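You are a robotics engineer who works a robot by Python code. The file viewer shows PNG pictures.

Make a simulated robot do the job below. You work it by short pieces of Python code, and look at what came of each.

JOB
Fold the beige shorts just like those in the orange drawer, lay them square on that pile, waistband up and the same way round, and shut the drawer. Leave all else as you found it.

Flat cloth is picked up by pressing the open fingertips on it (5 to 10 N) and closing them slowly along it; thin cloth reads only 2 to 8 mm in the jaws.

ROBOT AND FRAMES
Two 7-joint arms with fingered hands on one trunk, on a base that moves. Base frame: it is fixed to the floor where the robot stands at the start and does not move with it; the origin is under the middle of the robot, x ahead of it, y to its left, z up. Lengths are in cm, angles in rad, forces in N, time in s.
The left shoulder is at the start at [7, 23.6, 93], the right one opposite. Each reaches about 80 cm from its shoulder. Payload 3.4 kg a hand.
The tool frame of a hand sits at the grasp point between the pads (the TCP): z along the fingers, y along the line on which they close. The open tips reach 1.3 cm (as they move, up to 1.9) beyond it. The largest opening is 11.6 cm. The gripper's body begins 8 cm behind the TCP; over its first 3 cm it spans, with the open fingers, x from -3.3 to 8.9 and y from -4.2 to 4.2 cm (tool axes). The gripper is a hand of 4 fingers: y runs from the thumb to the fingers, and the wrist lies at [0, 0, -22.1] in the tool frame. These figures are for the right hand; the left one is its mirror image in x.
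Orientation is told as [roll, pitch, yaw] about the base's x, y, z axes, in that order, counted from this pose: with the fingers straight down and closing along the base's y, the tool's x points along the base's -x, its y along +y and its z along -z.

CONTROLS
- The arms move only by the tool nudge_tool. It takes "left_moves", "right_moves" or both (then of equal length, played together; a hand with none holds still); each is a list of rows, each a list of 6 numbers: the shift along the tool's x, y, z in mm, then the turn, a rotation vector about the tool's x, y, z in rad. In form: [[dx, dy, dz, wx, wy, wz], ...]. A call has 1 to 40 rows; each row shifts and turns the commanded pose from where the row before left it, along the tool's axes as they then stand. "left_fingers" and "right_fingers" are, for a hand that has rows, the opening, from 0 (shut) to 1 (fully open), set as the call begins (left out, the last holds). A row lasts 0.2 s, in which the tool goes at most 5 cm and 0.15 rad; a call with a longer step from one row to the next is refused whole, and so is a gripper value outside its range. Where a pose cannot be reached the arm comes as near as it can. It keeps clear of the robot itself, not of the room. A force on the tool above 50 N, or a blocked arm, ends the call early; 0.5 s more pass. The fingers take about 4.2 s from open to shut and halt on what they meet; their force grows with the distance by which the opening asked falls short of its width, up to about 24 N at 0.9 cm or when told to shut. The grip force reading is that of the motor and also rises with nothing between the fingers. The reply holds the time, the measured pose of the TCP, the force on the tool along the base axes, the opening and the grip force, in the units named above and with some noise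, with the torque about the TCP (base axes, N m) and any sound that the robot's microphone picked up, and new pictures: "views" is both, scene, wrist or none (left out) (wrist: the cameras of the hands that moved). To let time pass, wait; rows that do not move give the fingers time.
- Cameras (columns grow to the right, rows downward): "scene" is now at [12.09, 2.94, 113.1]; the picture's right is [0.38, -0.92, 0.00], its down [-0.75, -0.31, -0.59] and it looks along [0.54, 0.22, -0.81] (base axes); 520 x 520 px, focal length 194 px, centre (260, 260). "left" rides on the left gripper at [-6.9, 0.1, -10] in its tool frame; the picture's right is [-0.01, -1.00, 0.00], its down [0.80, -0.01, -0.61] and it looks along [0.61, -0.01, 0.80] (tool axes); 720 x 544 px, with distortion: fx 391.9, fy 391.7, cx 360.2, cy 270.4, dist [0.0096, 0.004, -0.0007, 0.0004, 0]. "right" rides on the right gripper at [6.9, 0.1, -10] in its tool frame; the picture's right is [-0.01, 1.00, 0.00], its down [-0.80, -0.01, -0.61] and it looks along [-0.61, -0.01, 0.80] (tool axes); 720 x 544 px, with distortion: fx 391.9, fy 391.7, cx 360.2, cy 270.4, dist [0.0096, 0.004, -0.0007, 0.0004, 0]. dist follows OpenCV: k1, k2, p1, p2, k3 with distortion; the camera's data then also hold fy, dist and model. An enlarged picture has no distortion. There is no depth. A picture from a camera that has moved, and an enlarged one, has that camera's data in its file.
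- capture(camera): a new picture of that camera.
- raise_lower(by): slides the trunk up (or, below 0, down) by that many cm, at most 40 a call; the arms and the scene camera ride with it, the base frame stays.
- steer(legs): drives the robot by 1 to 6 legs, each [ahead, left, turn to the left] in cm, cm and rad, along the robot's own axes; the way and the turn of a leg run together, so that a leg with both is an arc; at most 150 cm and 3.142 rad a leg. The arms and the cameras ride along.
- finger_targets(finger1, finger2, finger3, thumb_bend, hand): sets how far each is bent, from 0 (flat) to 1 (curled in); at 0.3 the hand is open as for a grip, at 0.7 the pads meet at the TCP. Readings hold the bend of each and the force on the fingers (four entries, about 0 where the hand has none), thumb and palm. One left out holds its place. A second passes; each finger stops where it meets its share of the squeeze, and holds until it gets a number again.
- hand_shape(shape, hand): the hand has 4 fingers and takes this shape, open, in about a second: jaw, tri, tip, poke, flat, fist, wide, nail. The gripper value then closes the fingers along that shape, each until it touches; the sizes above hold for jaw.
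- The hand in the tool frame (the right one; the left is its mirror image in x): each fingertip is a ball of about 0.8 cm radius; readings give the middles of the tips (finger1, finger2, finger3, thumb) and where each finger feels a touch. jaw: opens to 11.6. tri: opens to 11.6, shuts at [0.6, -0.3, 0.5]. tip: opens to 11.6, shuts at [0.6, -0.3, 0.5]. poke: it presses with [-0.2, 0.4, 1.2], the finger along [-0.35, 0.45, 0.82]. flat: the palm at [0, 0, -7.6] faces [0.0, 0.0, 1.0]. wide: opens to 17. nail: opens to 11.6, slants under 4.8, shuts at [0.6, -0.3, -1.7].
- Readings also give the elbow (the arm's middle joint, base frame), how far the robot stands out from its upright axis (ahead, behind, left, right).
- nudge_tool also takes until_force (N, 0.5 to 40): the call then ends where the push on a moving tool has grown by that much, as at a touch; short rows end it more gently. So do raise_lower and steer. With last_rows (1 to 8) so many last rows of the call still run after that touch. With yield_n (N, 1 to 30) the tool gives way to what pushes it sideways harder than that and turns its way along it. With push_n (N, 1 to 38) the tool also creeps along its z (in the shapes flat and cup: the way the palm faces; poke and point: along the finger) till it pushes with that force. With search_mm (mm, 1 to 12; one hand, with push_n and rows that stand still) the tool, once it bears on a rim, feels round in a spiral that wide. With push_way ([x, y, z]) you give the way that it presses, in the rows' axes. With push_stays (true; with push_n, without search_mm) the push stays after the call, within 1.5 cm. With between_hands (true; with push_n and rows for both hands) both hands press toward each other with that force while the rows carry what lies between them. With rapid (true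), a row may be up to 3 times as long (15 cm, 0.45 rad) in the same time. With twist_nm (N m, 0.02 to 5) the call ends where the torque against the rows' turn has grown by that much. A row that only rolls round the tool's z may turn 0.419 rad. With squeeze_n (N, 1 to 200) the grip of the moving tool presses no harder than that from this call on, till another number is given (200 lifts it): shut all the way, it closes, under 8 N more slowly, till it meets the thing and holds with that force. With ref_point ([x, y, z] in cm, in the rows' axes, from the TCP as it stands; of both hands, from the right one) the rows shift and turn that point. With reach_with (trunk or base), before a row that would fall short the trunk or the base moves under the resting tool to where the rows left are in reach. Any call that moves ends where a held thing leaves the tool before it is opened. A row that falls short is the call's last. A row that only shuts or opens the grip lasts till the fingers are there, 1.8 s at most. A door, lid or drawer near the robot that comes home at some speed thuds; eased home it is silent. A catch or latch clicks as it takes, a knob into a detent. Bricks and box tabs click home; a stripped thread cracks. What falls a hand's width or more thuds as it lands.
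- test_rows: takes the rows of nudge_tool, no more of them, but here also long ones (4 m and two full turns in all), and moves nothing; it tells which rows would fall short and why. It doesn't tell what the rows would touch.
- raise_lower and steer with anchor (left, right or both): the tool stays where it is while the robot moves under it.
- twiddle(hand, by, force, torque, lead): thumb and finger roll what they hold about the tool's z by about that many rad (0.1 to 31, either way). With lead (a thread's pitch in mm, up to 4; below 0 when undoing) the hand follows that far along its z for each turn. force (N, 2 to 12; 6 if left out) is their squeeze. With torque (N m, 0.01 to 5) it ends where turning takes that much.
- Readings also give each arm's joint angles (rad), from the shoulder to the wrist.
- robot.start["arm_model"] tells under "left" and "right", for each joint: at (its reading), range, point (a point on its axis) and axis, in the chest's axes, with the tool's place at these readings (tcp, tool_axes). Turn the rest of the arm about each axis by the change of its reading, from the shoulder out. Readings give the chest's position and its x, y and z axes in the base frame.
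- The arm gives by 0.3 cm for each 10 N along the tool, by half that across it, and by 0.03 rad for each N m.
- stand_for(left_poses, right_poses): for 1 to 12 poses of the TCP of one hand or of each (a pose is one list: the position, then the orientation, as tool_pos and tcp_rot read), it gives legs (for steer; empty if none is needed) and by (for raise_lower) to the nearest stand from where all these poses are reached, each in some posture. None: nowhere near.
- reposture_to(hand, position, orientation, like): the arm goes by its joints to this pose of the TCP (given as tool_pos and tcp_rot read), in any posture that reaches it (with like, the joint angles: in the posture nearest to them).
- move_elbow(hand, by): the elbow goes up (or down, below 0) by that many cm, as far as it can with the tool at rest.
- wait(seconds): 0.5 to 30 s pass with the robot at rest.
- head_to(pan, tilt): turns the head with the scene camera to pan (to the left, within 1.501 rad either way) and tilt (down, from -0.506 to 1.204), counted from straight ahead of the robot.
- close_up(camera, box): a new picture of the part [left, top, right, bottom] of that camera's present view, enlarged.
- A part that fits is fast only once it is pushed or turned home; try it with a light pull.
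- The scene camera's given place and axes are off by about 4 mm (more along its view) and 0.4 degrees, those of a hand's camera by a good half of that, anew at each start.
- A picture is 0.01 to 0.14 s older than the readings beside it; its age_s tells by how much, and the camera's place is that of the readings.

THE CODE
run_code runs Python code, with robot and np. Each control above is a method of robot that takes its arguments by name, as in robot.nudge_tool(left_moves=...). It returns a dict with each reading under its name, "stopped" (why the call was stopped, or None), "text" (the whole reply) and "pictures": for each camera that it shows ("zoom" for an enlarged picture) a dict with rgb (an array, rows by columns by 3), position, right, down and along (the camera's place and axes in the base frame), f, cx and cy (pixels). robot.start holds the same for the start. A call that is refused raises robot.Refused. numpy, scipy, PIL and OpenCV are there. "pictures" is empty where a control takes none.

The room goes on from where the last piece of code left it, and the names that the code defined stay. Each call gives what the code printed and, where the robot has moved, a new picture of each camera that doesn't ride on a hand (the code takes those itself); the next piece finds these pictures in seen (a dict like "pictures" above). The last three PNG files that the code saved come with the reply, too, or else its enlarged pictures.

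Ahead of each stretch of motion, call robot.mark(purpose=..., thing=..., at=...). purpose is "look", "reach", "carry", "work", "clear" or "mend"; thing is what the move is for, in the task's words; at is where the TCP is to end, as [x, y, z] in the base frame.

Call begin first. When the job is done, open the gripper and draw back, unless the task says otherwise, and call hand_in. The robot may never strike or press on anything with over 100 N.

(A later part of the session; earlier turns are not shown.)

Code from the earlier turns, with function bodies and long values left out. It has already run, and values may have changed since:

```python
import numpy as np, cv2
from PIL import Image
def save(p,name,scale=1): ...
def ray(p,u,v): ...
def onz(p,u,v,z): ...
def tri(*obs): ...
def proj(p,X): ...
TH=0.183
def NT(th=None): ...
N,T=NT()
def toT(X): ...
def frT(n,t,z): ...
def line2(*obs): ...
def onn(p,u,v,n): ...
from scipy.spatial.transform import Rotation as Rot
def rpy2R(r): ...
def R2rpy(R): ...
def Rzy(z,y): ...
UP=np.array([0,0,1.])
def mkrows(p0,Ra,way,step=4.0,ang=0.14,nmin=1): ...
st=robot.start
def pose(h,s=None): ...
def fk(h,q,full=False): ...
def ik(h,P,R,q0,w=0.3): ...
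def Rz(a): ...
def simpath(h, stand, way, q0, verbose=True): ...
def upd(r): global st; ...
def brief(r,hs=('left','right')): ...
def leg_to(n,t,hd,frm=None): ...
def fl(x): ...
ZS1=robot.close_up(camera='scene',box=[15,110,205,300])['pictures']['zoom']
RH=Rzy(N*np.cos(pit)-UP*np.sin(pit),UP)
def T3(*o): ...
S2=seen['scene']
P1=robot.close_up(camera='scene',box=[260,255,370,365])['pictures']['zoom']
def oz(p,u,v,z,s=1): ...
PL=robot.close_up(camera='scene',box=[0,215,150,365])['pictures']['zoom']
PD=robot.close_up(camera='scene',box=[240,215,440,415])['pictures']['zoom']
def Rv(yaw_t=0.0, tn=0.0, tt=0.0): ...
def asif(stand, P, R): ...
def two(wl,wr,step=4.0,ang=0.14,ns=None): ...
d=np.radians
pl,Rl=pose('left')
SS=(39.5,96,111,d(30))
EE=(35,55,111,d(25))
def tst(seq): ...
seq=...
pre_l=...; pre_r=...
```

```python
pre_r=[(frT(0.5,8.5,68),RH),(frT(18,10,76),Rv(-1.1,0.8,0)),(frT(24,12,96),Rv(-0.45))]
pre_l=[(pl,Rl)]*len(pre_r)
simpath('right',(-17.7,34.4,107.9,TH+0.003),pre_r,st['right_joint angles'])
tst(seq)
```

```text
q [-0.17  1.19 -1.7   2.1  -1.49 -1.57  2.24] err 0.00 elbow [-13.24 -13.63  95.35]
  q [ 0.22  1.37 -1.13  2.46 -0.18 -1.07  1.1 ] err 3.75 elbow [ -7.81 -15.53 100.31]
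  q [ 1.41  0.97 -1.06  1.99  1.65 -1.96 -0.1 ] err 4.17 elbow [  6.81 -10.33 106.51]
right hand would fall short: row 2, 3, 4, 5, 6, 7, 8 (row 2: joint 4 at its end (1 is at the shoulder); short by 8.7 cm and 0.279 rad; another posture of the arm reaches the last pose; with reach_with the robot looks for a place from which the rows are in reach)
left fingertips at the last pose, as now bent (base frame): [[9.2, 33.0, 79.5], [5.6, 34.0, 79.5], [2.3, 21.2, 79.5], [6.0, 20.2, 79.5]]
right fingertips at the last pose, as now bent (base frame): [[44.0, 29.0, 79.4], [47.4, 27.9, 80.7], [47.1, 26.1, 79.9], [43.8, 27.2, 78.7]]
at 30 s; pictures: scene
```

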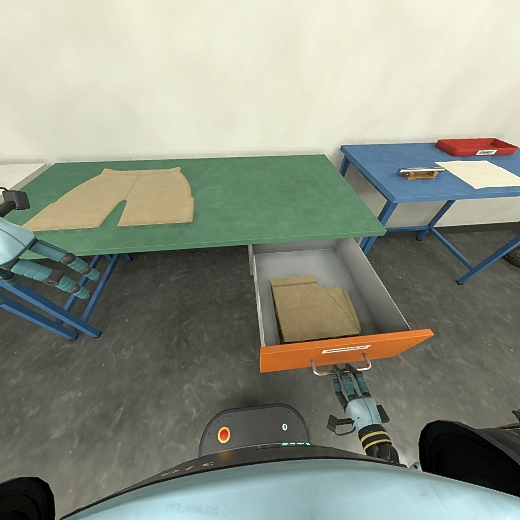

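```python
pre_r=[(frT(0.5,8.5,68),RH),(frT(28,13,71),Rv(-1.45,1.1,0)),(frT(31,16,96),Rv(-0.45))]
pre_l=[(pl,Rl)]*len(pre_r)
simpath('right',(-17.7,34.4,107.9,TH+0.003),pre_r,st['right_joint angles'])
tst(seq)
```

```text
q [-0.17  1.19 -1.7   2.1  -1.49 -1.57  2.24] err 0.00 elbow [-13.24 -13.63  95.35]
  q [ 0.41  1.07 -1.34  2.13 -0.56 -1.07  1.62] err 0.00 elbow [ -3.93 -11.86  93.82]
  q [ 1.47  0.7  -1.12  1.65  1.52 -1.96 -0.19] err 0.01 elbow [ 11.82  -4.83 106.85]
every row is in reach
left fingertips at the last pose, as now bent (base frame): [[9.2, 33.0, 79.5], [5.6, 34.0, 79.5], [2.3, 21.2, 79.5], [6.0, 20.2, 79.5]]
right fingertips at the last pose, as now bent (base frame): [[44.0, 29.0, 79.4], [47.4, 27.9, 80.7], [47.1, 26.1, 79.9], [43.8, 27.2, 78.7]]
at 30 s; pictures: scene
```

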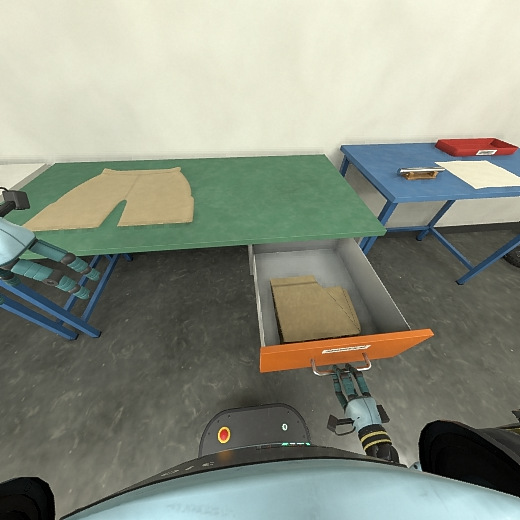

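```python
robot.mark(purpose='clear',thing='orange drawer handle',at=fl(frT(0,8.5,68)))
p,R=pose('right')
rows=[[0]*6]*5+mkrows(p,R,[(frT(0,8.5,68),RH,4)])
r=upd(robot.nudge_tool(right_moves=rows,right_fingers=0.55));brief(r,['right'])
PD2=robot.close_up(camera='scene',box=[240,215,440,415])['pictures']['zoom']; save(PD2,'p2.png')
print(oz(PD2,54,344,77.6))
```

```text
t 35.1 stopped None base [-23.87, 30.08, 0.188] chest z 107.92
  right ntz [-0.23  8.73 68.15] rot [1.216, 0.003, -1.384] F [1.5, 0.1, -2.4] w 6.32 gf 0.1 q [-0.19  1.19 -1.7   2.1  -1.51 -1.58  2.24] elb [-13.59 -13.55  95.4 ]
[10.54 31.93 77.6 ]
at 35 s; pictures: scene, p2.png
```

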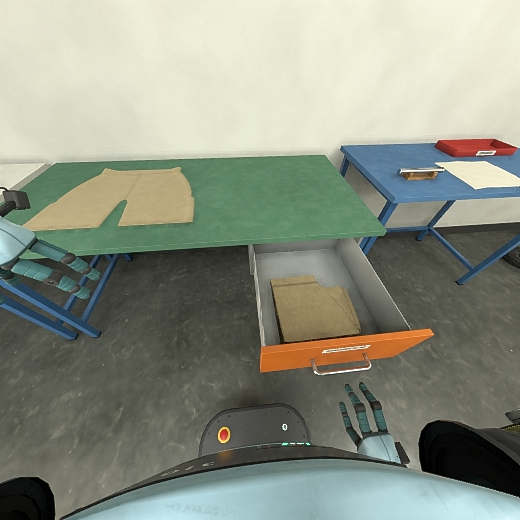

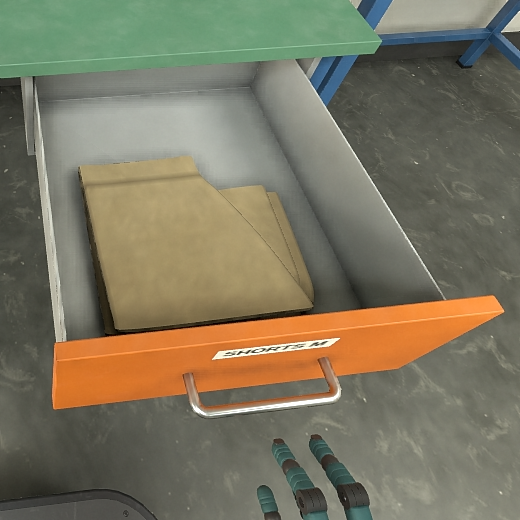

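```python
robot.mark(purpose='reach',thing='beige shorts',at=fl(frT(103,106,82)))
r=upd(robot.steer(legs=[leg_to(-17,76,TH+0.005)]));brief(r)
S3=r['pictures']['scene']
ZS3=robot.close_up(camera='scene',box=[110,120,310,320])['pictures']['zoom']; save(ZS3,'zs1.png',2)
PD3=robot.close_up(camera='scene',box=[360,220,500,360])['pictures']['zoom']; save(PD3,'p2.png',2)
```

```text
t 37.8 stopped None base [-30.17, 72.21, 0.192] chest z 107.92
  left ntz [ 18.31 108.67 100.58] rot [-0.004, 0.009, 0.189] F [-0.3, 0.2, 0.2] w 11.59 gf 0.0 q [ 2.72  1.36 -2.29  2.13  1.98 -1.81  2.31] elb [ -5.09 126.34 114.4 ]
  right ntz [ 0.96 50.72 68.13] rot [1.216, 0.003, -1.384] F [1.4, 0.0, -2.3] w 6.32 gf 0.1 q [-0.19  1.19 -1.7   2.1  -1.51 -1.58  2.23] elb [-12.41  28.54  95.4 ]
at 38 s; pictures: scene, zs1.png, p2.png
```

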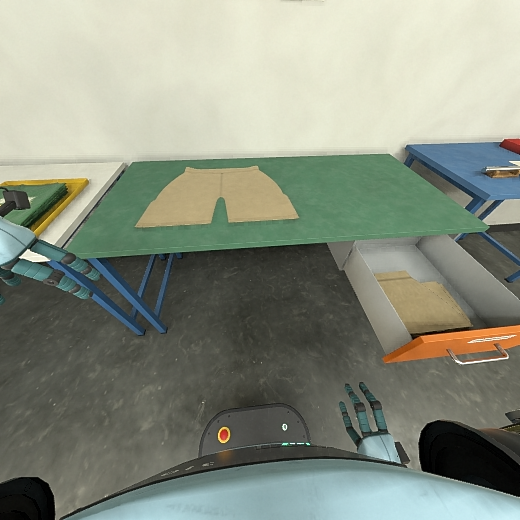

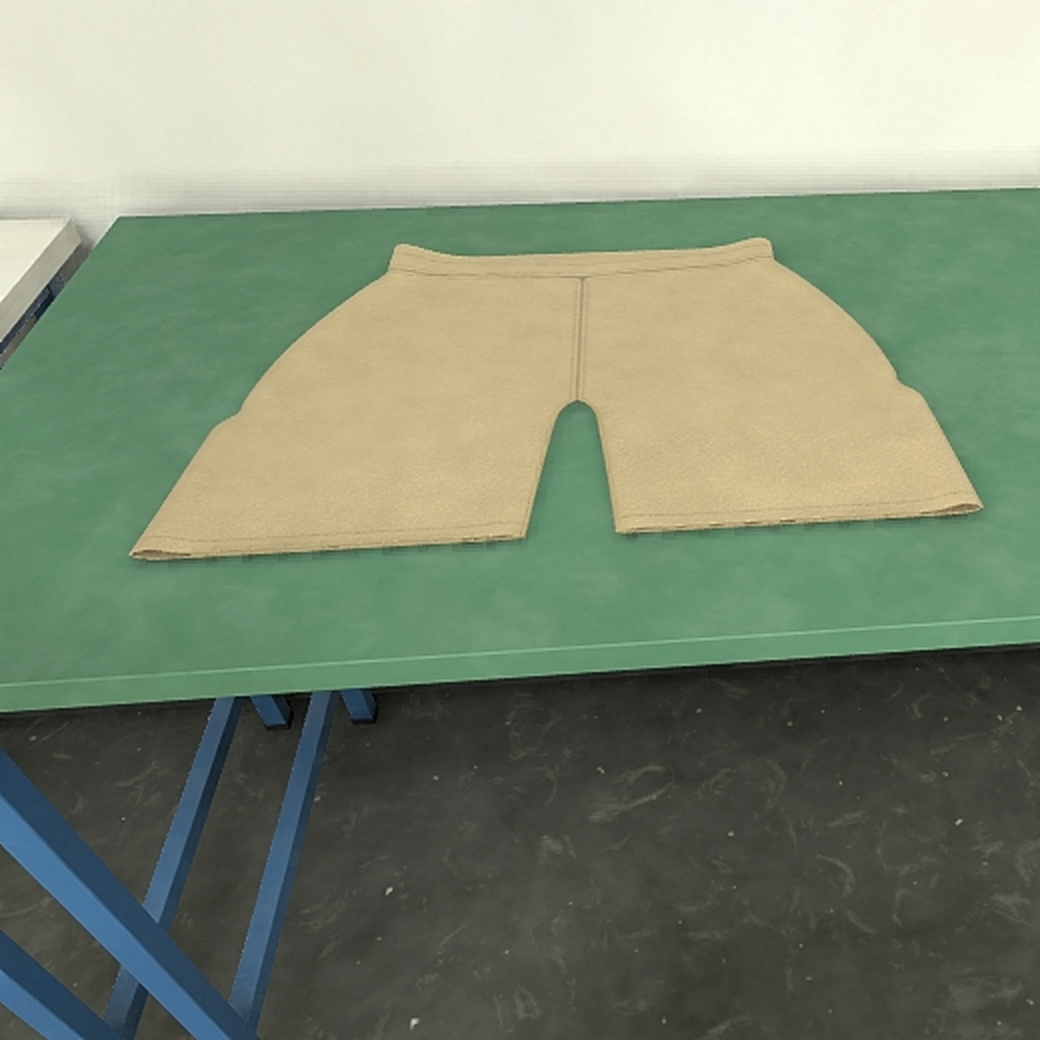

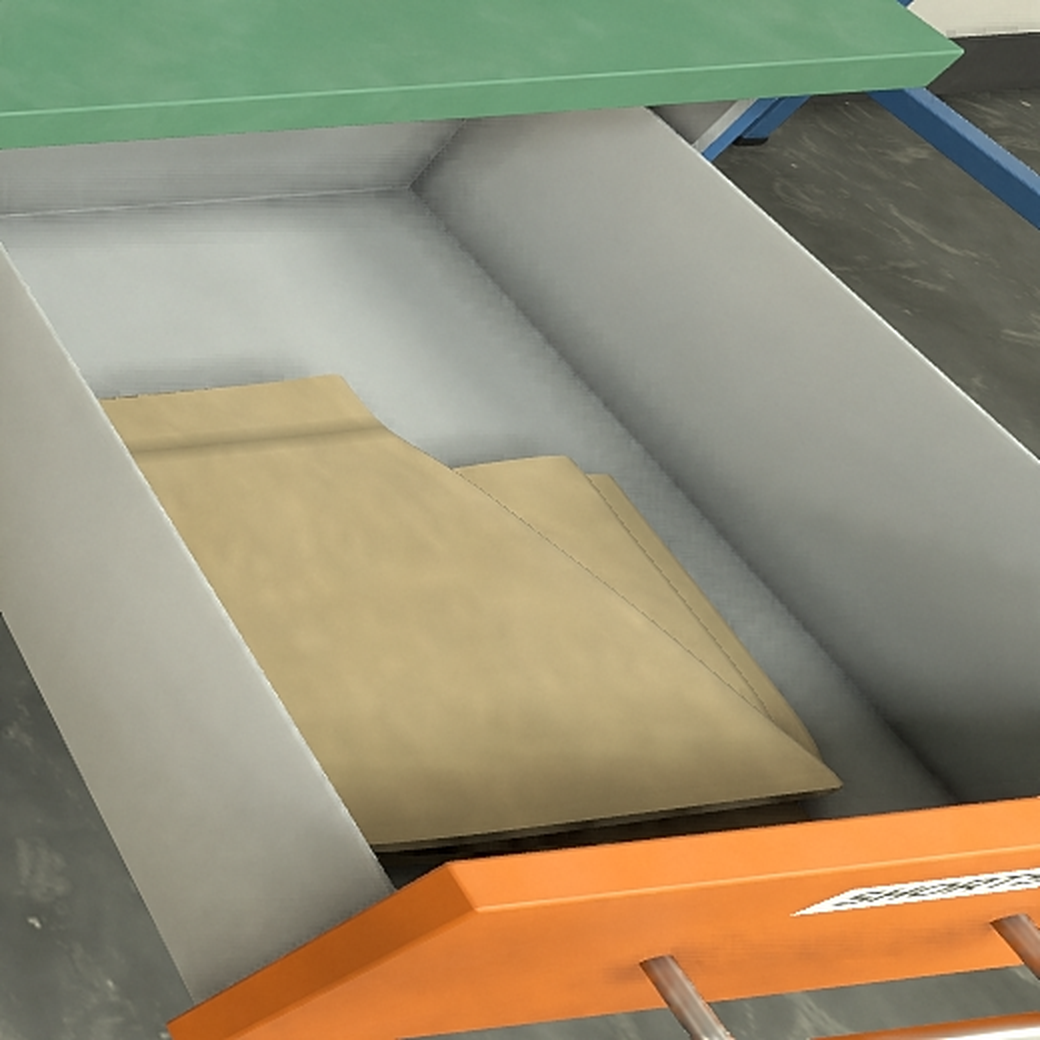

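```python
def T2(a,b):
    return T3((a[0],a[1]/2,a[2]/2),(b[0],b[1]/2,b[2]/2))
print('pile waist R',T2((P1,503,188),(PD3,342,375)))
print('pile fold R',T2((P1,950,740),(PD3,843,786)))
print('pile hem R',T2((P1,768,296),(PD3,568,457)))
print('pile hem2 R',T2((P1,818,321),(PD3,609,475)))
print('drawer back corner',T2((PD,500,173),(PD3,411,187)))
print('drawer front TL',T2((PD,107,689),(PD3,450,862)))
print('table corner',T2((PD,764,81),(PD3,964,51)))
for nm,a,b in [('waistL',(493,321),(397,245)),('waistR',(908,315),(769,240)),('band mid',(686,356),(584,278)),('crotch',(606,490),(577,400)),('hemRin',(563,636),(616,532)),('hemRout',(975,610),(984,509)),('hemLin',(456,643),(526,538))]:
    print(nm,T2((ZS1,*a),(ZS3,*b)),oz(ZS3,*b,81.2,2))
print('hemLout',oz(ZS3,129,555,81.2,2))
print([oz(ZS3,u,v,81.2,2) for u,v in [(388,272),(350,295),(300,340),(243,405),(215,430)]])
print('feet',[oz(S3,u,v,0) for u,v in [(164,332),(140,334)]])
```

```text
pile waist R (array([43.53,  5.43, 60.26]), [0.17, 0.17])
pile fold R (array([17.19, -4.37, 59.79]), [0.08, 0.08])
pile hem R (array([37.21, -5.17, 59.24]), [0.17, 0.17])
pile hem2 R (array([36.02, -7.16, 58.79]), [0.14, 0.14])
drawer back corner (array([ 60.85, -12.03,  57.58]), [0.21, 0.21])
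drawer front TL (array([10.63, 31.87, 77.2 ]), [0.05, 0.05])
table corner (array([ 47.96, -20.92,  79.48]), [0.19, 0.19])
waistL (array([106.01, 105.02,  83.2 ]), [0.19, 0.19]) [110.33 106.21  81.2 ]
waistR (array([106.34,  66.31,  82.02]), [0.23, 0.23]) [107.66  66.2   81.2 ]
band mid (array([99.7 , 85.79, 81.86]), [0.24, 0.24]) [100.56  85.89  81.2 ]
crotch (array([77.51, 85.76, 81.26]), [0.22, 0.22]) [77.19 85.74 81.2 ]
hemRin (array([58.5 , 82.13, 81.29]), [0.21, 0.21]) [58.27 82.12 81.2 ]
hemRout (array([58.56, 53.85, 81.38]), [0.24, 0.24]) [58.4  53.86 81.2 ]
hemLin (array([57.87, 88.73, 81.7 ]), [0.2, 0.2]) [58.2  88.83 81.2 ]
hemLout [ 59.   117.84  81.2 ]
[array([103.9 , 106.15,  81.2 ]), array([ 99.1 , 109.14,  81.2 ]), array([ 90.32, 112.17,  81.2 ]), array([ 79.18, 114.65,  81.2 ]), array([ 75.4 , 116.02,  81.2 ])]
feet [array([ 50.94, 134.71,   0.  ]), array([ 51.09, 150.21,   0.  ])]
at 38 s; pictures: none, as the robot has not moved
```

```python
SS=(39.5,96,111,d(30))
A0=frT(63.5,115.5,90);B0=frT(101.5,105.5,90)
pl,Rl=pose('left')
la=asif(SS,A0,Rv());rb=asif(SS,B0,Rv())
print(toT(la[0]),toT(rb[0]))
lm=(pl+(la[0]-pl)*0.3+UP*0,Rl)
wl=[(pl,Rl),(pl+(la[0]-pl)*0.7,Rot.from_rotvec([0,0,-0.35]).as_matrix()@Rl),la]
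wr=[(frT(29,55,71),Rv(-1.45,1.1,0)),(frT(35,56,89),Rv(-0.65,0.2,0)),rb]
a,b=two(wl,wr,step=4.5);print(len(a));t_=robot.test_rows(left_moves=a,right_moves=b)['text'];print(t_)
if t_.startswith('every'):
    robot.mark(purpose='reach',thing='beige shorts, left side seam',at=fl(frT(101.5,105.5,82)))
    r=upd(robot.nudge_tool(left_moves=a,right_moves=b,left_fingers=0.5,right_fingers=0.5,views='wrist'));brief(r)
    save(r['pictures']['left'],'l1.png');save(r['pictures']['right'],'r1.png')
```

```text
[13.77 81.34 86.92] [41.81 53.81 86.92]
19
every row is in reach
left fingertips at the last pose, as now bent (base frame): [[2.6, 88.2, 86.4], [-1.0, 89.4, 86.4], [-5.4, 77.0, 86.5], [-1.8, 75.7, 86.5]]
right fingertips at the last pose, as now bent (base frame): [[30.8, 65.1, 86.5], [34.4, 63.7, 86.5], [31.8, 56.3, 86.6], [28.2, 57.5, 86.5]]
t 43.1 stopped None base [-30.18, 72.21, 0.192] chest z 107.9
  left ntz [13.73 81.45 86.93] rot [-0.002, 0.0, -0.335] F [0.4, -0.1, 0.3] w 5.75 gf 0.1 q [ 2.2   0.42 -2.04  2.26  1.94 -1.09  2.66] elb [ 11.73 108.99 122.2 ]
  right ntz [41.77 53.93 86.94] rot [-0.002, -0.004, -0.332] F [-0.4, -0.2, -0.1] w 5.81 gf 0.0 q [ 1.38  0.57 -1.2   1.18  1.31 -1.75 -0.49] elb [ 14.6   40.42 104.4 ]
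at 43 s; pictures: scene, l1.png, r1.png
```

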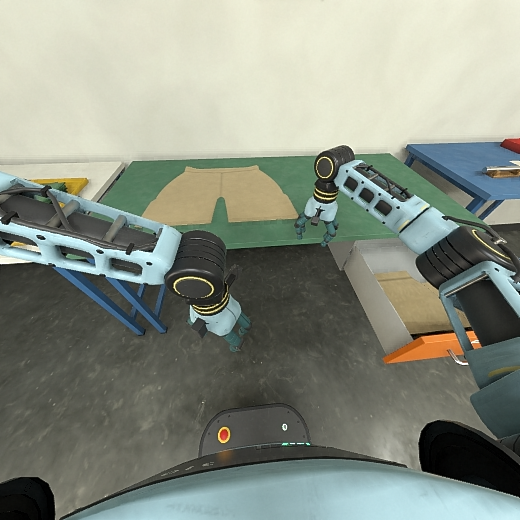

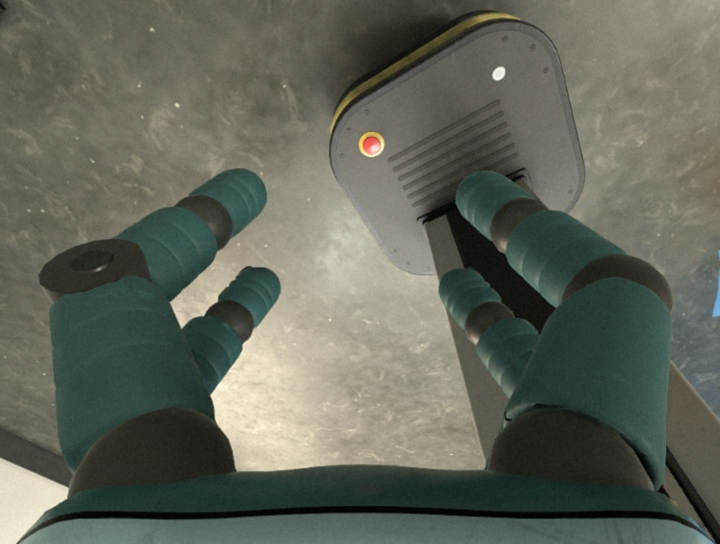

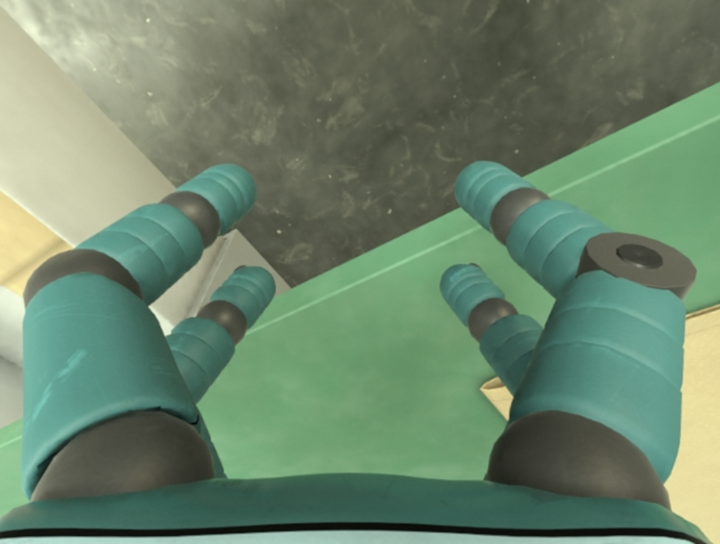

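```python
R4=r['pictures']['right']
print('edge',line2((R4,719,113),(R4,250,332),(ZS3,250,326),(ZS3,500,309)))
print('hem corner',T3((R4,480,388),(ZS3,492,254.5)))
r=upd(robot.raise_lower(by=3.2))
lg=leg_to(39.5,96,TH+d(30));print(lg)
r=upd(robot.steer(legs=[lg]));brief(r)
r=upd(robot.head_to(pan=-0.45,tilt=1.1));S4=r['pictures']['scene'];save(S4,'s1.png',2)
L5=robot.capture(camera='left')['pictures']['left'];save(L5,'l1.png')
R5=robot.capture(camera='right')['pictures']['right'];save(R5,'r1.png')
```

```text
edge (array([47.96, 79.45]), array([-0.19,  0.21, -0.04,  0.02]))
hem corner (array([61.59, 52.71, 78.99]), [0.19, 0.19])
[59.84653006896799, 4.105843575846778, 0.5145987755982988]
t 48.2 stopped None base [21.12, 101.17, 0.702] chest z 111.15
  left ntz [ 63.16 114.95  90.23] rot [0.0, -0.002, 0.18] F [0.4, -0.3, -0.4] w 5.75 gf 0.0 q [ 2.2   0.42 -2.04  2.27  1.93 -1.09  2.67] elb [ 48.05 138.17 125.4 ]
  right ntz [101.18 104.86  90.28] rot [0.0, -0.005, 0.181] F [0.2, -0.5, -0.8] w 5.81 gf 0.1 q [ 1.39  0.57 -1.21  1.19  1.32 -1.75 -0.49] elb [ 84.31  79.69 107.7 ]
at 49 s; pictures: scene, s1.png, l1.png, r1.png
```

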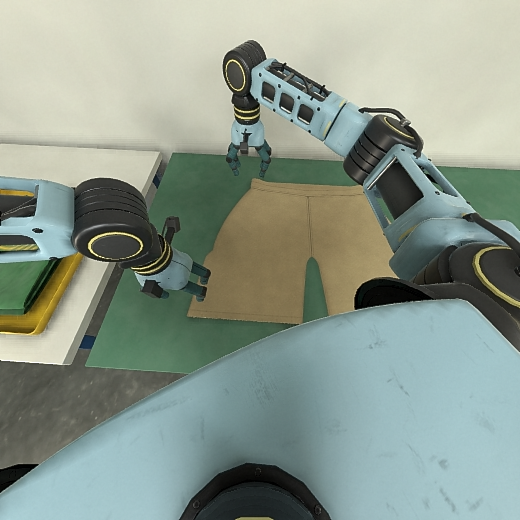

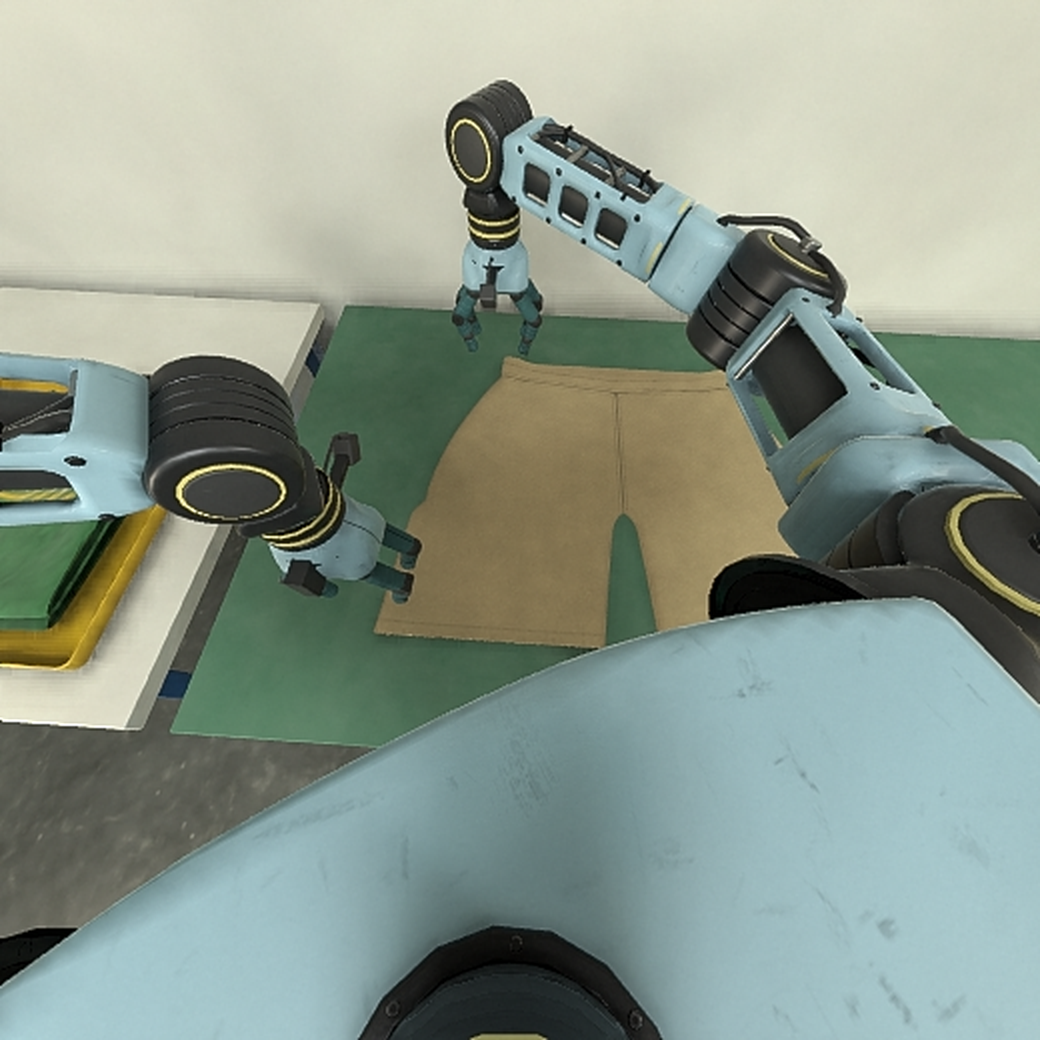

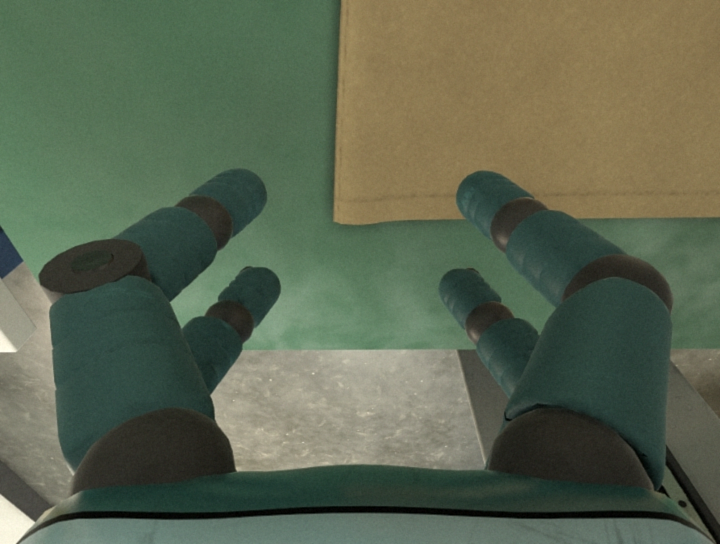

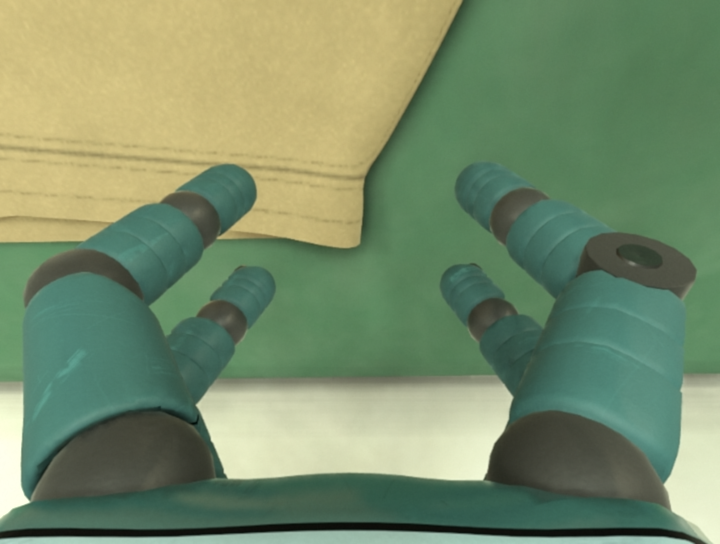

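```python
ZS4=robot.close_up(camera='scene',box=[175,150,385,360])['pictures']['zoom']; save(ZS4,'zs1.png',2)
print('hemL',T3((L5,334,222),(S4,187.5,316)),T3((L5,334,222),(ZS3,64.5,277.5)))
print('waistL',T3((R5,358,246),(S4,252,179)),T3((R5,358,246),(ZS3,198.5,122.5)))
print('bandL',T3((R5,365,178),(S4,251.5,188)))
print('edge',line2((L5,300,349),(L5,440,349),(R4,719,113),(R4,250,332)),line2((L5,300,349),(L5,440,349),(S4,100,367),(S4,180,373)))
for z in (80,80.5,81):
    print(z,'L',[oz(L5,u,v,z) for u,v in [(334,222),(341,1),(719,217)]],'R',[oz(R5,u,v,z) for u,v in [(358,246),(365,178),(410,100),(462,1),(5,241)]])
def ortho(p,z,n0,n1,t0,t1,s=12,name=None,marks=()):
    ns=np.arange(n1,n0,-1/s);ts=np.arange(t1,t0,-1/s);TT,NN=np.meshgrid(ts,ns)
    X=NN[...,None]*N+TT[...,None]*T+np.array([0,0,z]);uv=proj(p,X.reshape(-1,3)).reshape(*NN.shape,2).astype(np.float32)
    im=cv2.remap(np.ascontiguousarray(p['rgb']),uv[...,0],uv[...,1],cv2.INTER_CUBIC).copy();ov=im.copy()
    for n in range(int(np.ceil(n0/5))*5,int(n1)+1,5):
        y=int((n1-n)*s);cv2.line(ov,(0,y),(im.shape[1],y),(255,255,255),1);cv2.putText(im,str(n),(2,y-2),0,0.45,(255,0,0),1);cv2.putText(ov,str(n),(2,y-2),0,0.45,(255,0,0),1)
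    for t in range(int(np.ceil(t0/5))*5,int(t1)+1,5):
        x=int((t1-t)*s);cv2.line(ov,(x,0),(x,im.shape[0]),(255,255,255),1);cv2.putText(im,str(t),(x+2,12),0,0.45,(255,0,0),1);cv2.putText(ov,str(t),(x+2,12),0,0.45,(255,0,0),1)
    im=cv2.addWeighted(im,0.75,ov,0.25,0)
    for n,t in marks: cv2.circle(im,(int((t1-t)*s),int((n1-n)*s)),4,(255,0,255),-1)
    if name: Image.fromarray(im).save(name)
    return im
_=ortho(ZS4,80.6,50,115,50,125,name='o1.png')
```

```text
hemL (array([ 58.56, 116.88,  80.74]), [0.43, 0.43]) (array([ 58.8 , 117.  ,  81.35]), [0.62, 0.62])
waistL (array([106.23, 104.99,  82.35]), [0.34, 0.34]) (array([105.75, 104.83,  83.17]), [0.15, 0.15])
bandL (array([102.86, 105.15,  81.29]), [0.08, 0.08])
edge (array([47.46, 80.18]), array([-0.01,  0.02, -0.19,  0.19])) (array([45.99, 78.89]), array([-0.02,  0.02, -0.05,  0.05]))
80 L [array([ 58.36, 116.54,  80.  ]), array([ 69.05, 115.87,  80.  ]), array([58.76, 94.2 , 80.  ])] R [array([107.97, 104.64,  80.  ]), array([103.46, 105.08,  80.  ]), array([ 99.44, 107.27,  80.  ]), array([ 95.52, 109.19,  80.  ]), array([107.47,  83.06,  80.  ])]
80.5 L [array([ 58.65, 116.5 ,  80.5 ]), array([ 69.08, 115.85,  80.5 ]), array([59.04, 94.72, 80.5 ])] R [array([107.63, 104.65,  80.5 ]), array([103.24, 105.08,  80.5 ]), array([ 99.31, 107.22,  80.5 ]), array([ 95.49, 109.09,  80.5 ]), array([107.14,  83.6 ,  80.5 ])]
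81 L [array([ 58.94, 116.46,  81.  ]), array([ 69.1 , 115.83,  81.  ]), array([59.32, 95.24, 81.  ])] R [array([107.29, 104.65,  81.  ]), array([103.01, 105.07,  81.  ]), array([ 99.18, 107.16,  81.  ]), array([ 95.46, 108.98,  81.  ]), array([106.82,  84.14,  81.  ])]
at 49 s; pictures: zs1.png, o1.png
```

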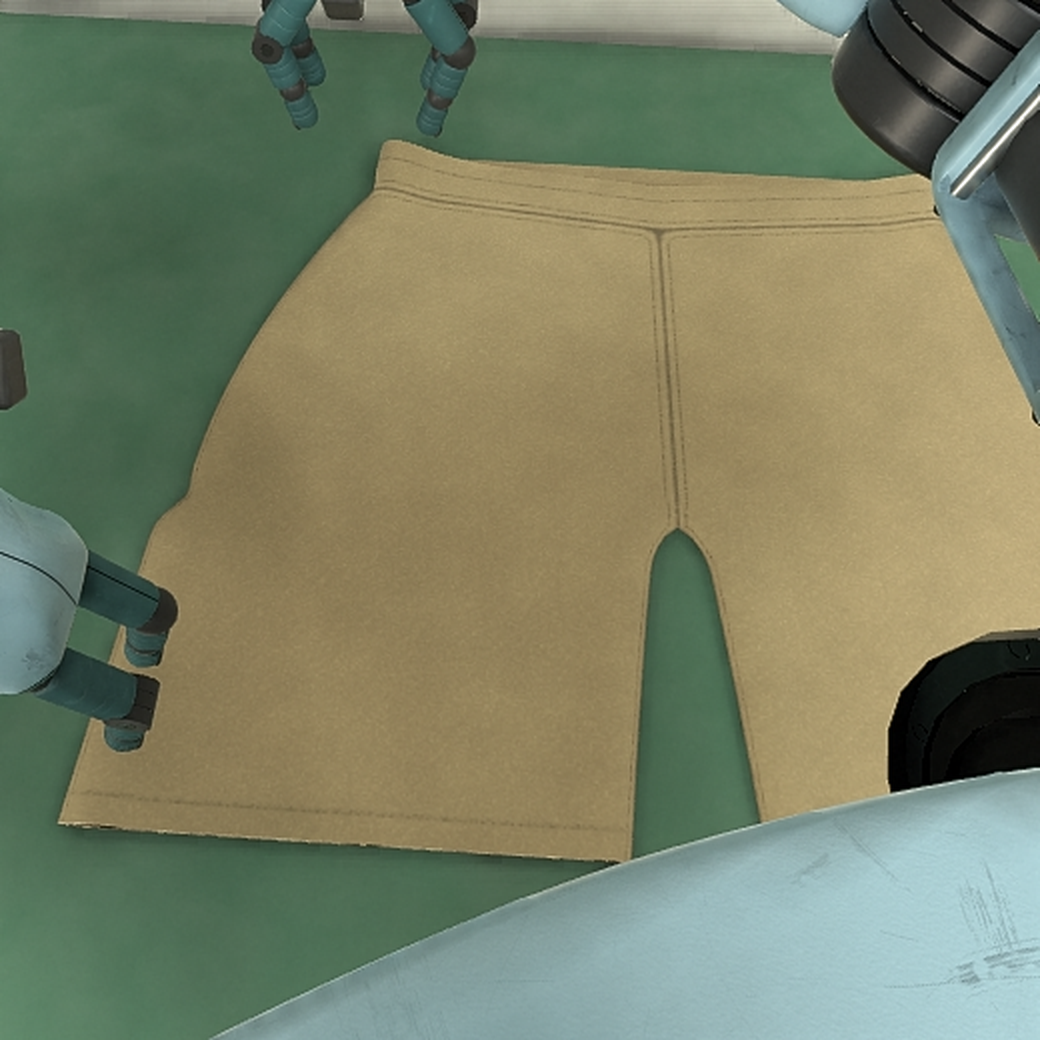

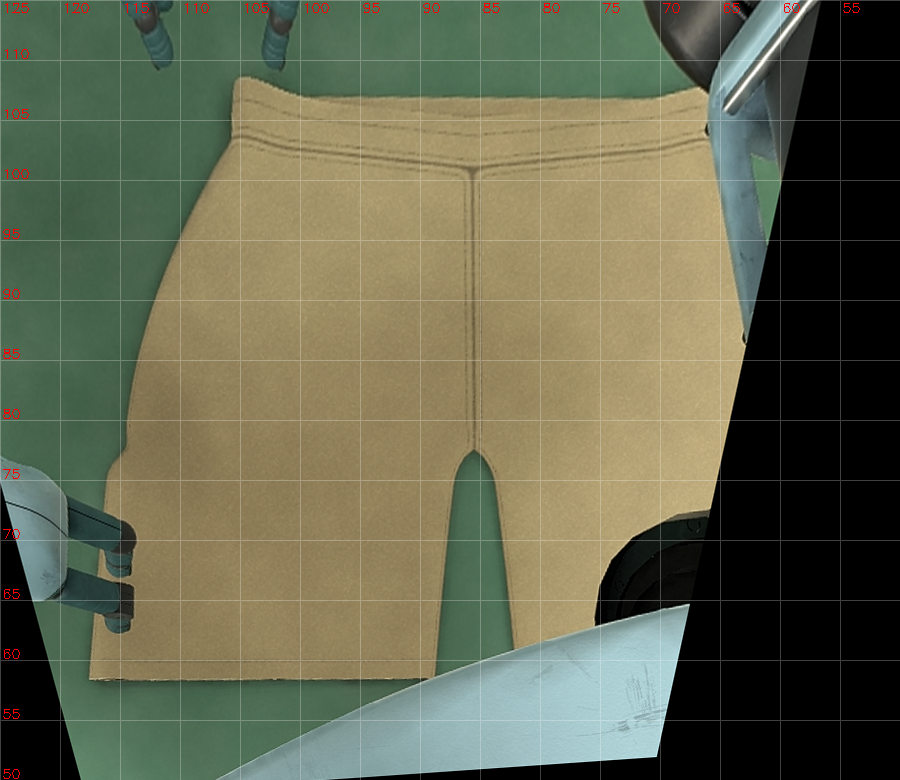

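```python
A=frT(63.0,114.3,82.9);B=frT(102.3,103.9,82.9);Rg=Rv(0,0,-0.06)
robot.mark(purpose='reach',thing='beige shorts, left side seam',at=fl(B))
a,b=two([(A,Rg)],[(B,Rg)],step=2)
r=upd(robot.nudge_tool(left_moves=a,right_moves=b));brief(r)
z6=[[0]*6]
r=upd(robot.nudge_tool(left_moves=z6*7,right_moves=z6*7,push_n=6,views='wrist'));brief(r)
for h in ('left','right'): print(r[h+'_finger forces'],r[h+'_fingertips'])
save(r['pictures']['left'],'l1.png');save(r['pictures']['right'],'r1.png')
```

```text
t 50.8 stopped None base [21.12, 101.17, 0.702] chest z 111.05
  left ntz [ 62.95 114.28  82.9 ] rot [-0.059, 0.003, 0.182] F [0.0, 0.1, 0.4] w 5.75 gf 0.0 q [ 2.06  0.35 -2.18  2.25  1.73 -0.91  2.75] elb [ 50.83 137.85 122.1 ]
  right ntz [102.26 103.83  82.93] rot [-0.061, 0.002, 0.182] F [-0.6, -0.1, 0.3] w 5.81 gf 0.0 q [ 1.29  0.53 -1.25  1.08  1.25 -1.65 -0.55] elb [ 83.77  80.6  105.1 ]
t 52.6 stopped None base [21.12, 101.17, 0.702] chest z 111.05
  left ntz [ 62.99 114.25  81.78] rot [-0.059, 0.002, 0.182] F [0.0, -0.1, 0.3] w 5.75 gf 0.0 q [ 2.04  0.34 -2.2   2.24  1.69 -0.89  2.77] elb [ 51.41 137.64 121.5 ]
  right ntz [102.29 103.82  81.58] rot [-0.059, 0.0, 0.183] F [0.8, -0.2, 1.8] w 5.81 gf 0.1 q [ 1.27  0.53 -1.26  1.06  1.24 -1.63 -0.56] elb [ 83.69  80.72 104.5 ]
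[0.0, 0.0, 0.1, 0.0, 0.0, 0.1] [[-1.87, 3.71, 0.47], [1.86, 3.77, 0.5], [1.95, -3.71, 0.45], [-1.91, -3.67, 0.56]]
[1.1, 0.3, 0.0, 0.1, 0.1, 0.0] [[1.94, 3.71, 0.6], [-1.9, 3.77, 0.49], [-2.0, -3.71, 0.41], [1.92, -3.66, 0.4]]
at 53 s; pictures: scene, l1.png, r1.png
```

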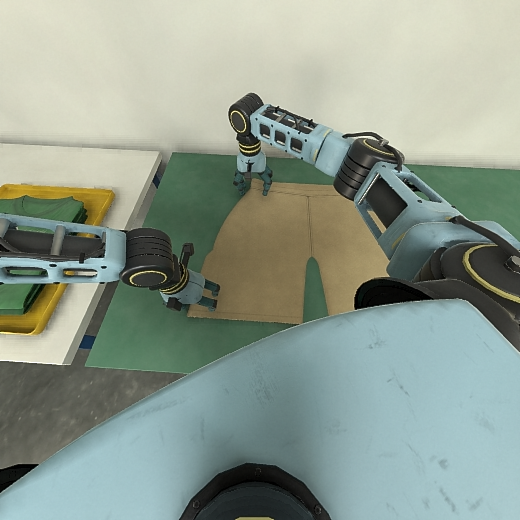

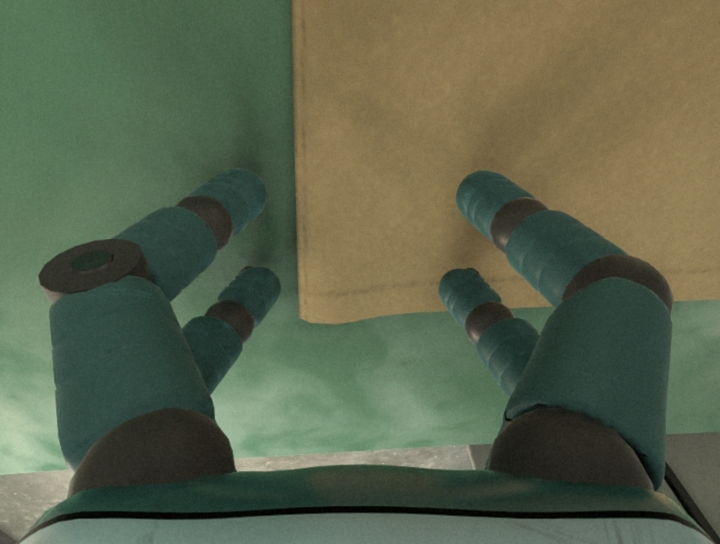

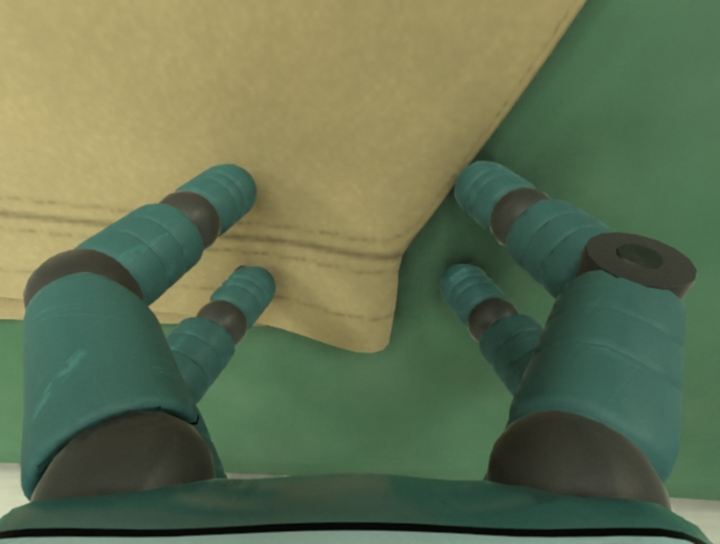

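```python
robot.mark(purpose='work',thing='beige shorts, pinch the left side seam',at=fl(frT(102.3,101.3,81.4)))
r=upd(robot.nudge_tool(left_moves=z6*6,right_moves=z6*6,push_n=7));brief(r)
for h in ('left','right'): print(r[h+'_finger forces'],r[h+'_fingertips'])
rows=[[0,-2.4,0,0,0,0]]*10+z6*4
r=upd(robot.nudge_tool(left_moves=rows,right_moves=rows,push_n=7,left_fingers=0,right_fingers=0,views='wrist'));brief(r)
for h in ('left','right'): print(r[h+'_finger forces'],r[h+'_fingertips'])
save(r['pictures']['left'],'l1.png');save(r['pictures']['right'],'r1.png')
```

```text
t 54.1 stopped None base [21.12, 101.17, 0.702] chest z 111.05
  left ntz [ 62.95 114.17  81.42] rot [-0.051, 0.0, 0.182] F [0.2, -0.7, 6.7] w 5.75 gf 0.1 q [ 2.03  0.32 -2.21  2.24  1.68 -0.89  2.78] elb [ 51.78 137.47 121.3 ]
  right ntz [102.28 103.8   81.53] rot [-0.052, 0.0, 0.183] F [0.3, 0.1, 6.9] w 5.81 gf 0.0 q [ 1.27  0.53 -1.26  1.06  1.24 -1.62 -0.56] elb [ 83.57  80.64 104.4 ]
[1.9, 4.6, 0.1, 0.0, 0.0, 0.1] [[-1.87, 3.74, 0.32], [1.86, 3.68, 0.36], [1.95, -3.71, 0.45], [-1.91, -3.67, 0.56]]
[2.3, 4.0, 0.0, 0.1, 0.0, 0.0] [[1.9, 3.74, 0.4], [-1.89, 3.68, 0.33], [-2.0, -3.71, 0.41], [1.92, -3.66, 0.4]]
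t 57.6 stopped None base [21.12, 101.17, 0.702] chest z 111.04
  left ntz [ 63.05 111.81  81.49] rot [-0.058, -0.004, 0.182] F [0.5, -0.2, 4.8] w 0.1 gf 24.2 q [ 2.01  0.26 -2.17  2.22  1.68 -0.89  2.85] elb [ 53.15 136.1  121.1 ]
  right ntz [102.19 101.4   81.42] rot [-0.059, 0.0, 0.183] F [-0.9, 0.2, 3.6] w 0.34 gf 23.8 q [ 1.24  0.61 -1.25  1.15  1.24 -1.63 -0.56] elb [ 83.64  78.29 104.2 ]
[0.8, 0.1, 0.0, 0.0, 0.0, 0.1] [[-1.86, 1.25, 0.52], [1.94, 2.43, 0.24], [1.91, 0.91, -0.23], [-1.79, -0.32, 0.55]]
[0.0, 0.1, 0.0, 0.0, 0.0, 0.1] [[1.87, 2.42, 0.33], [-1.85, 2.3, 0.3], [-1.92, 0.58, -0.03], [1.78, 0.73, 0.05]]
at 58 s; pictures: scene, l1.png, r1.png
```

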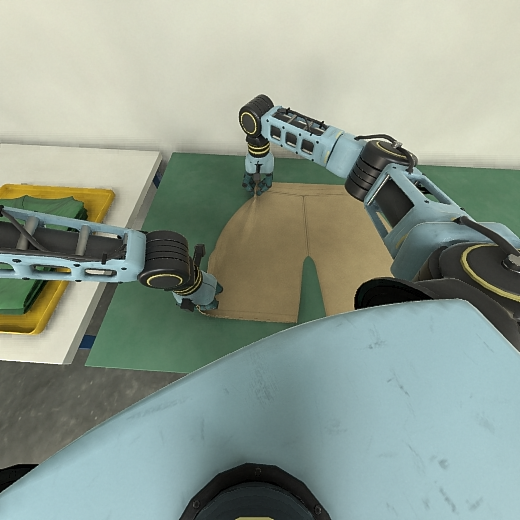

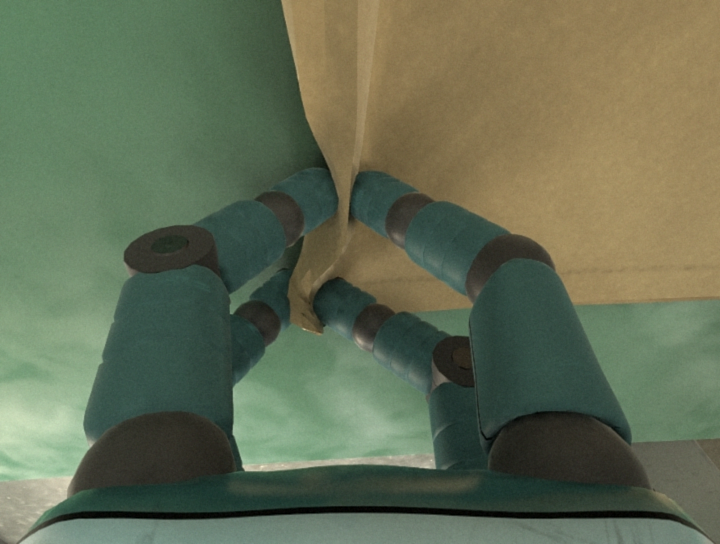

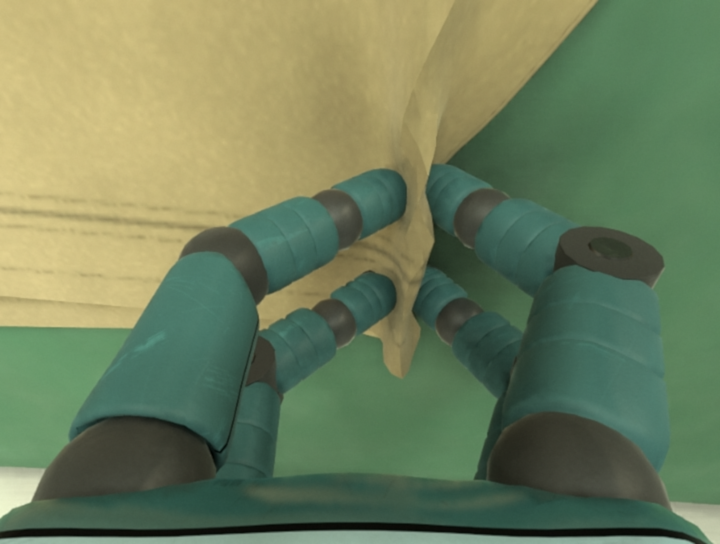

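```python
ZS5=robot.close_up(camera='scene',box=[175,150,385,360])['pictures']['zoom']; save(ZS5,'zs1.png',2)
_=ortho(ZS5,80.6,50,115,50,125,name='o1.png')
```

```text
at 58 s; pictures: zs1.png, o1.png
```

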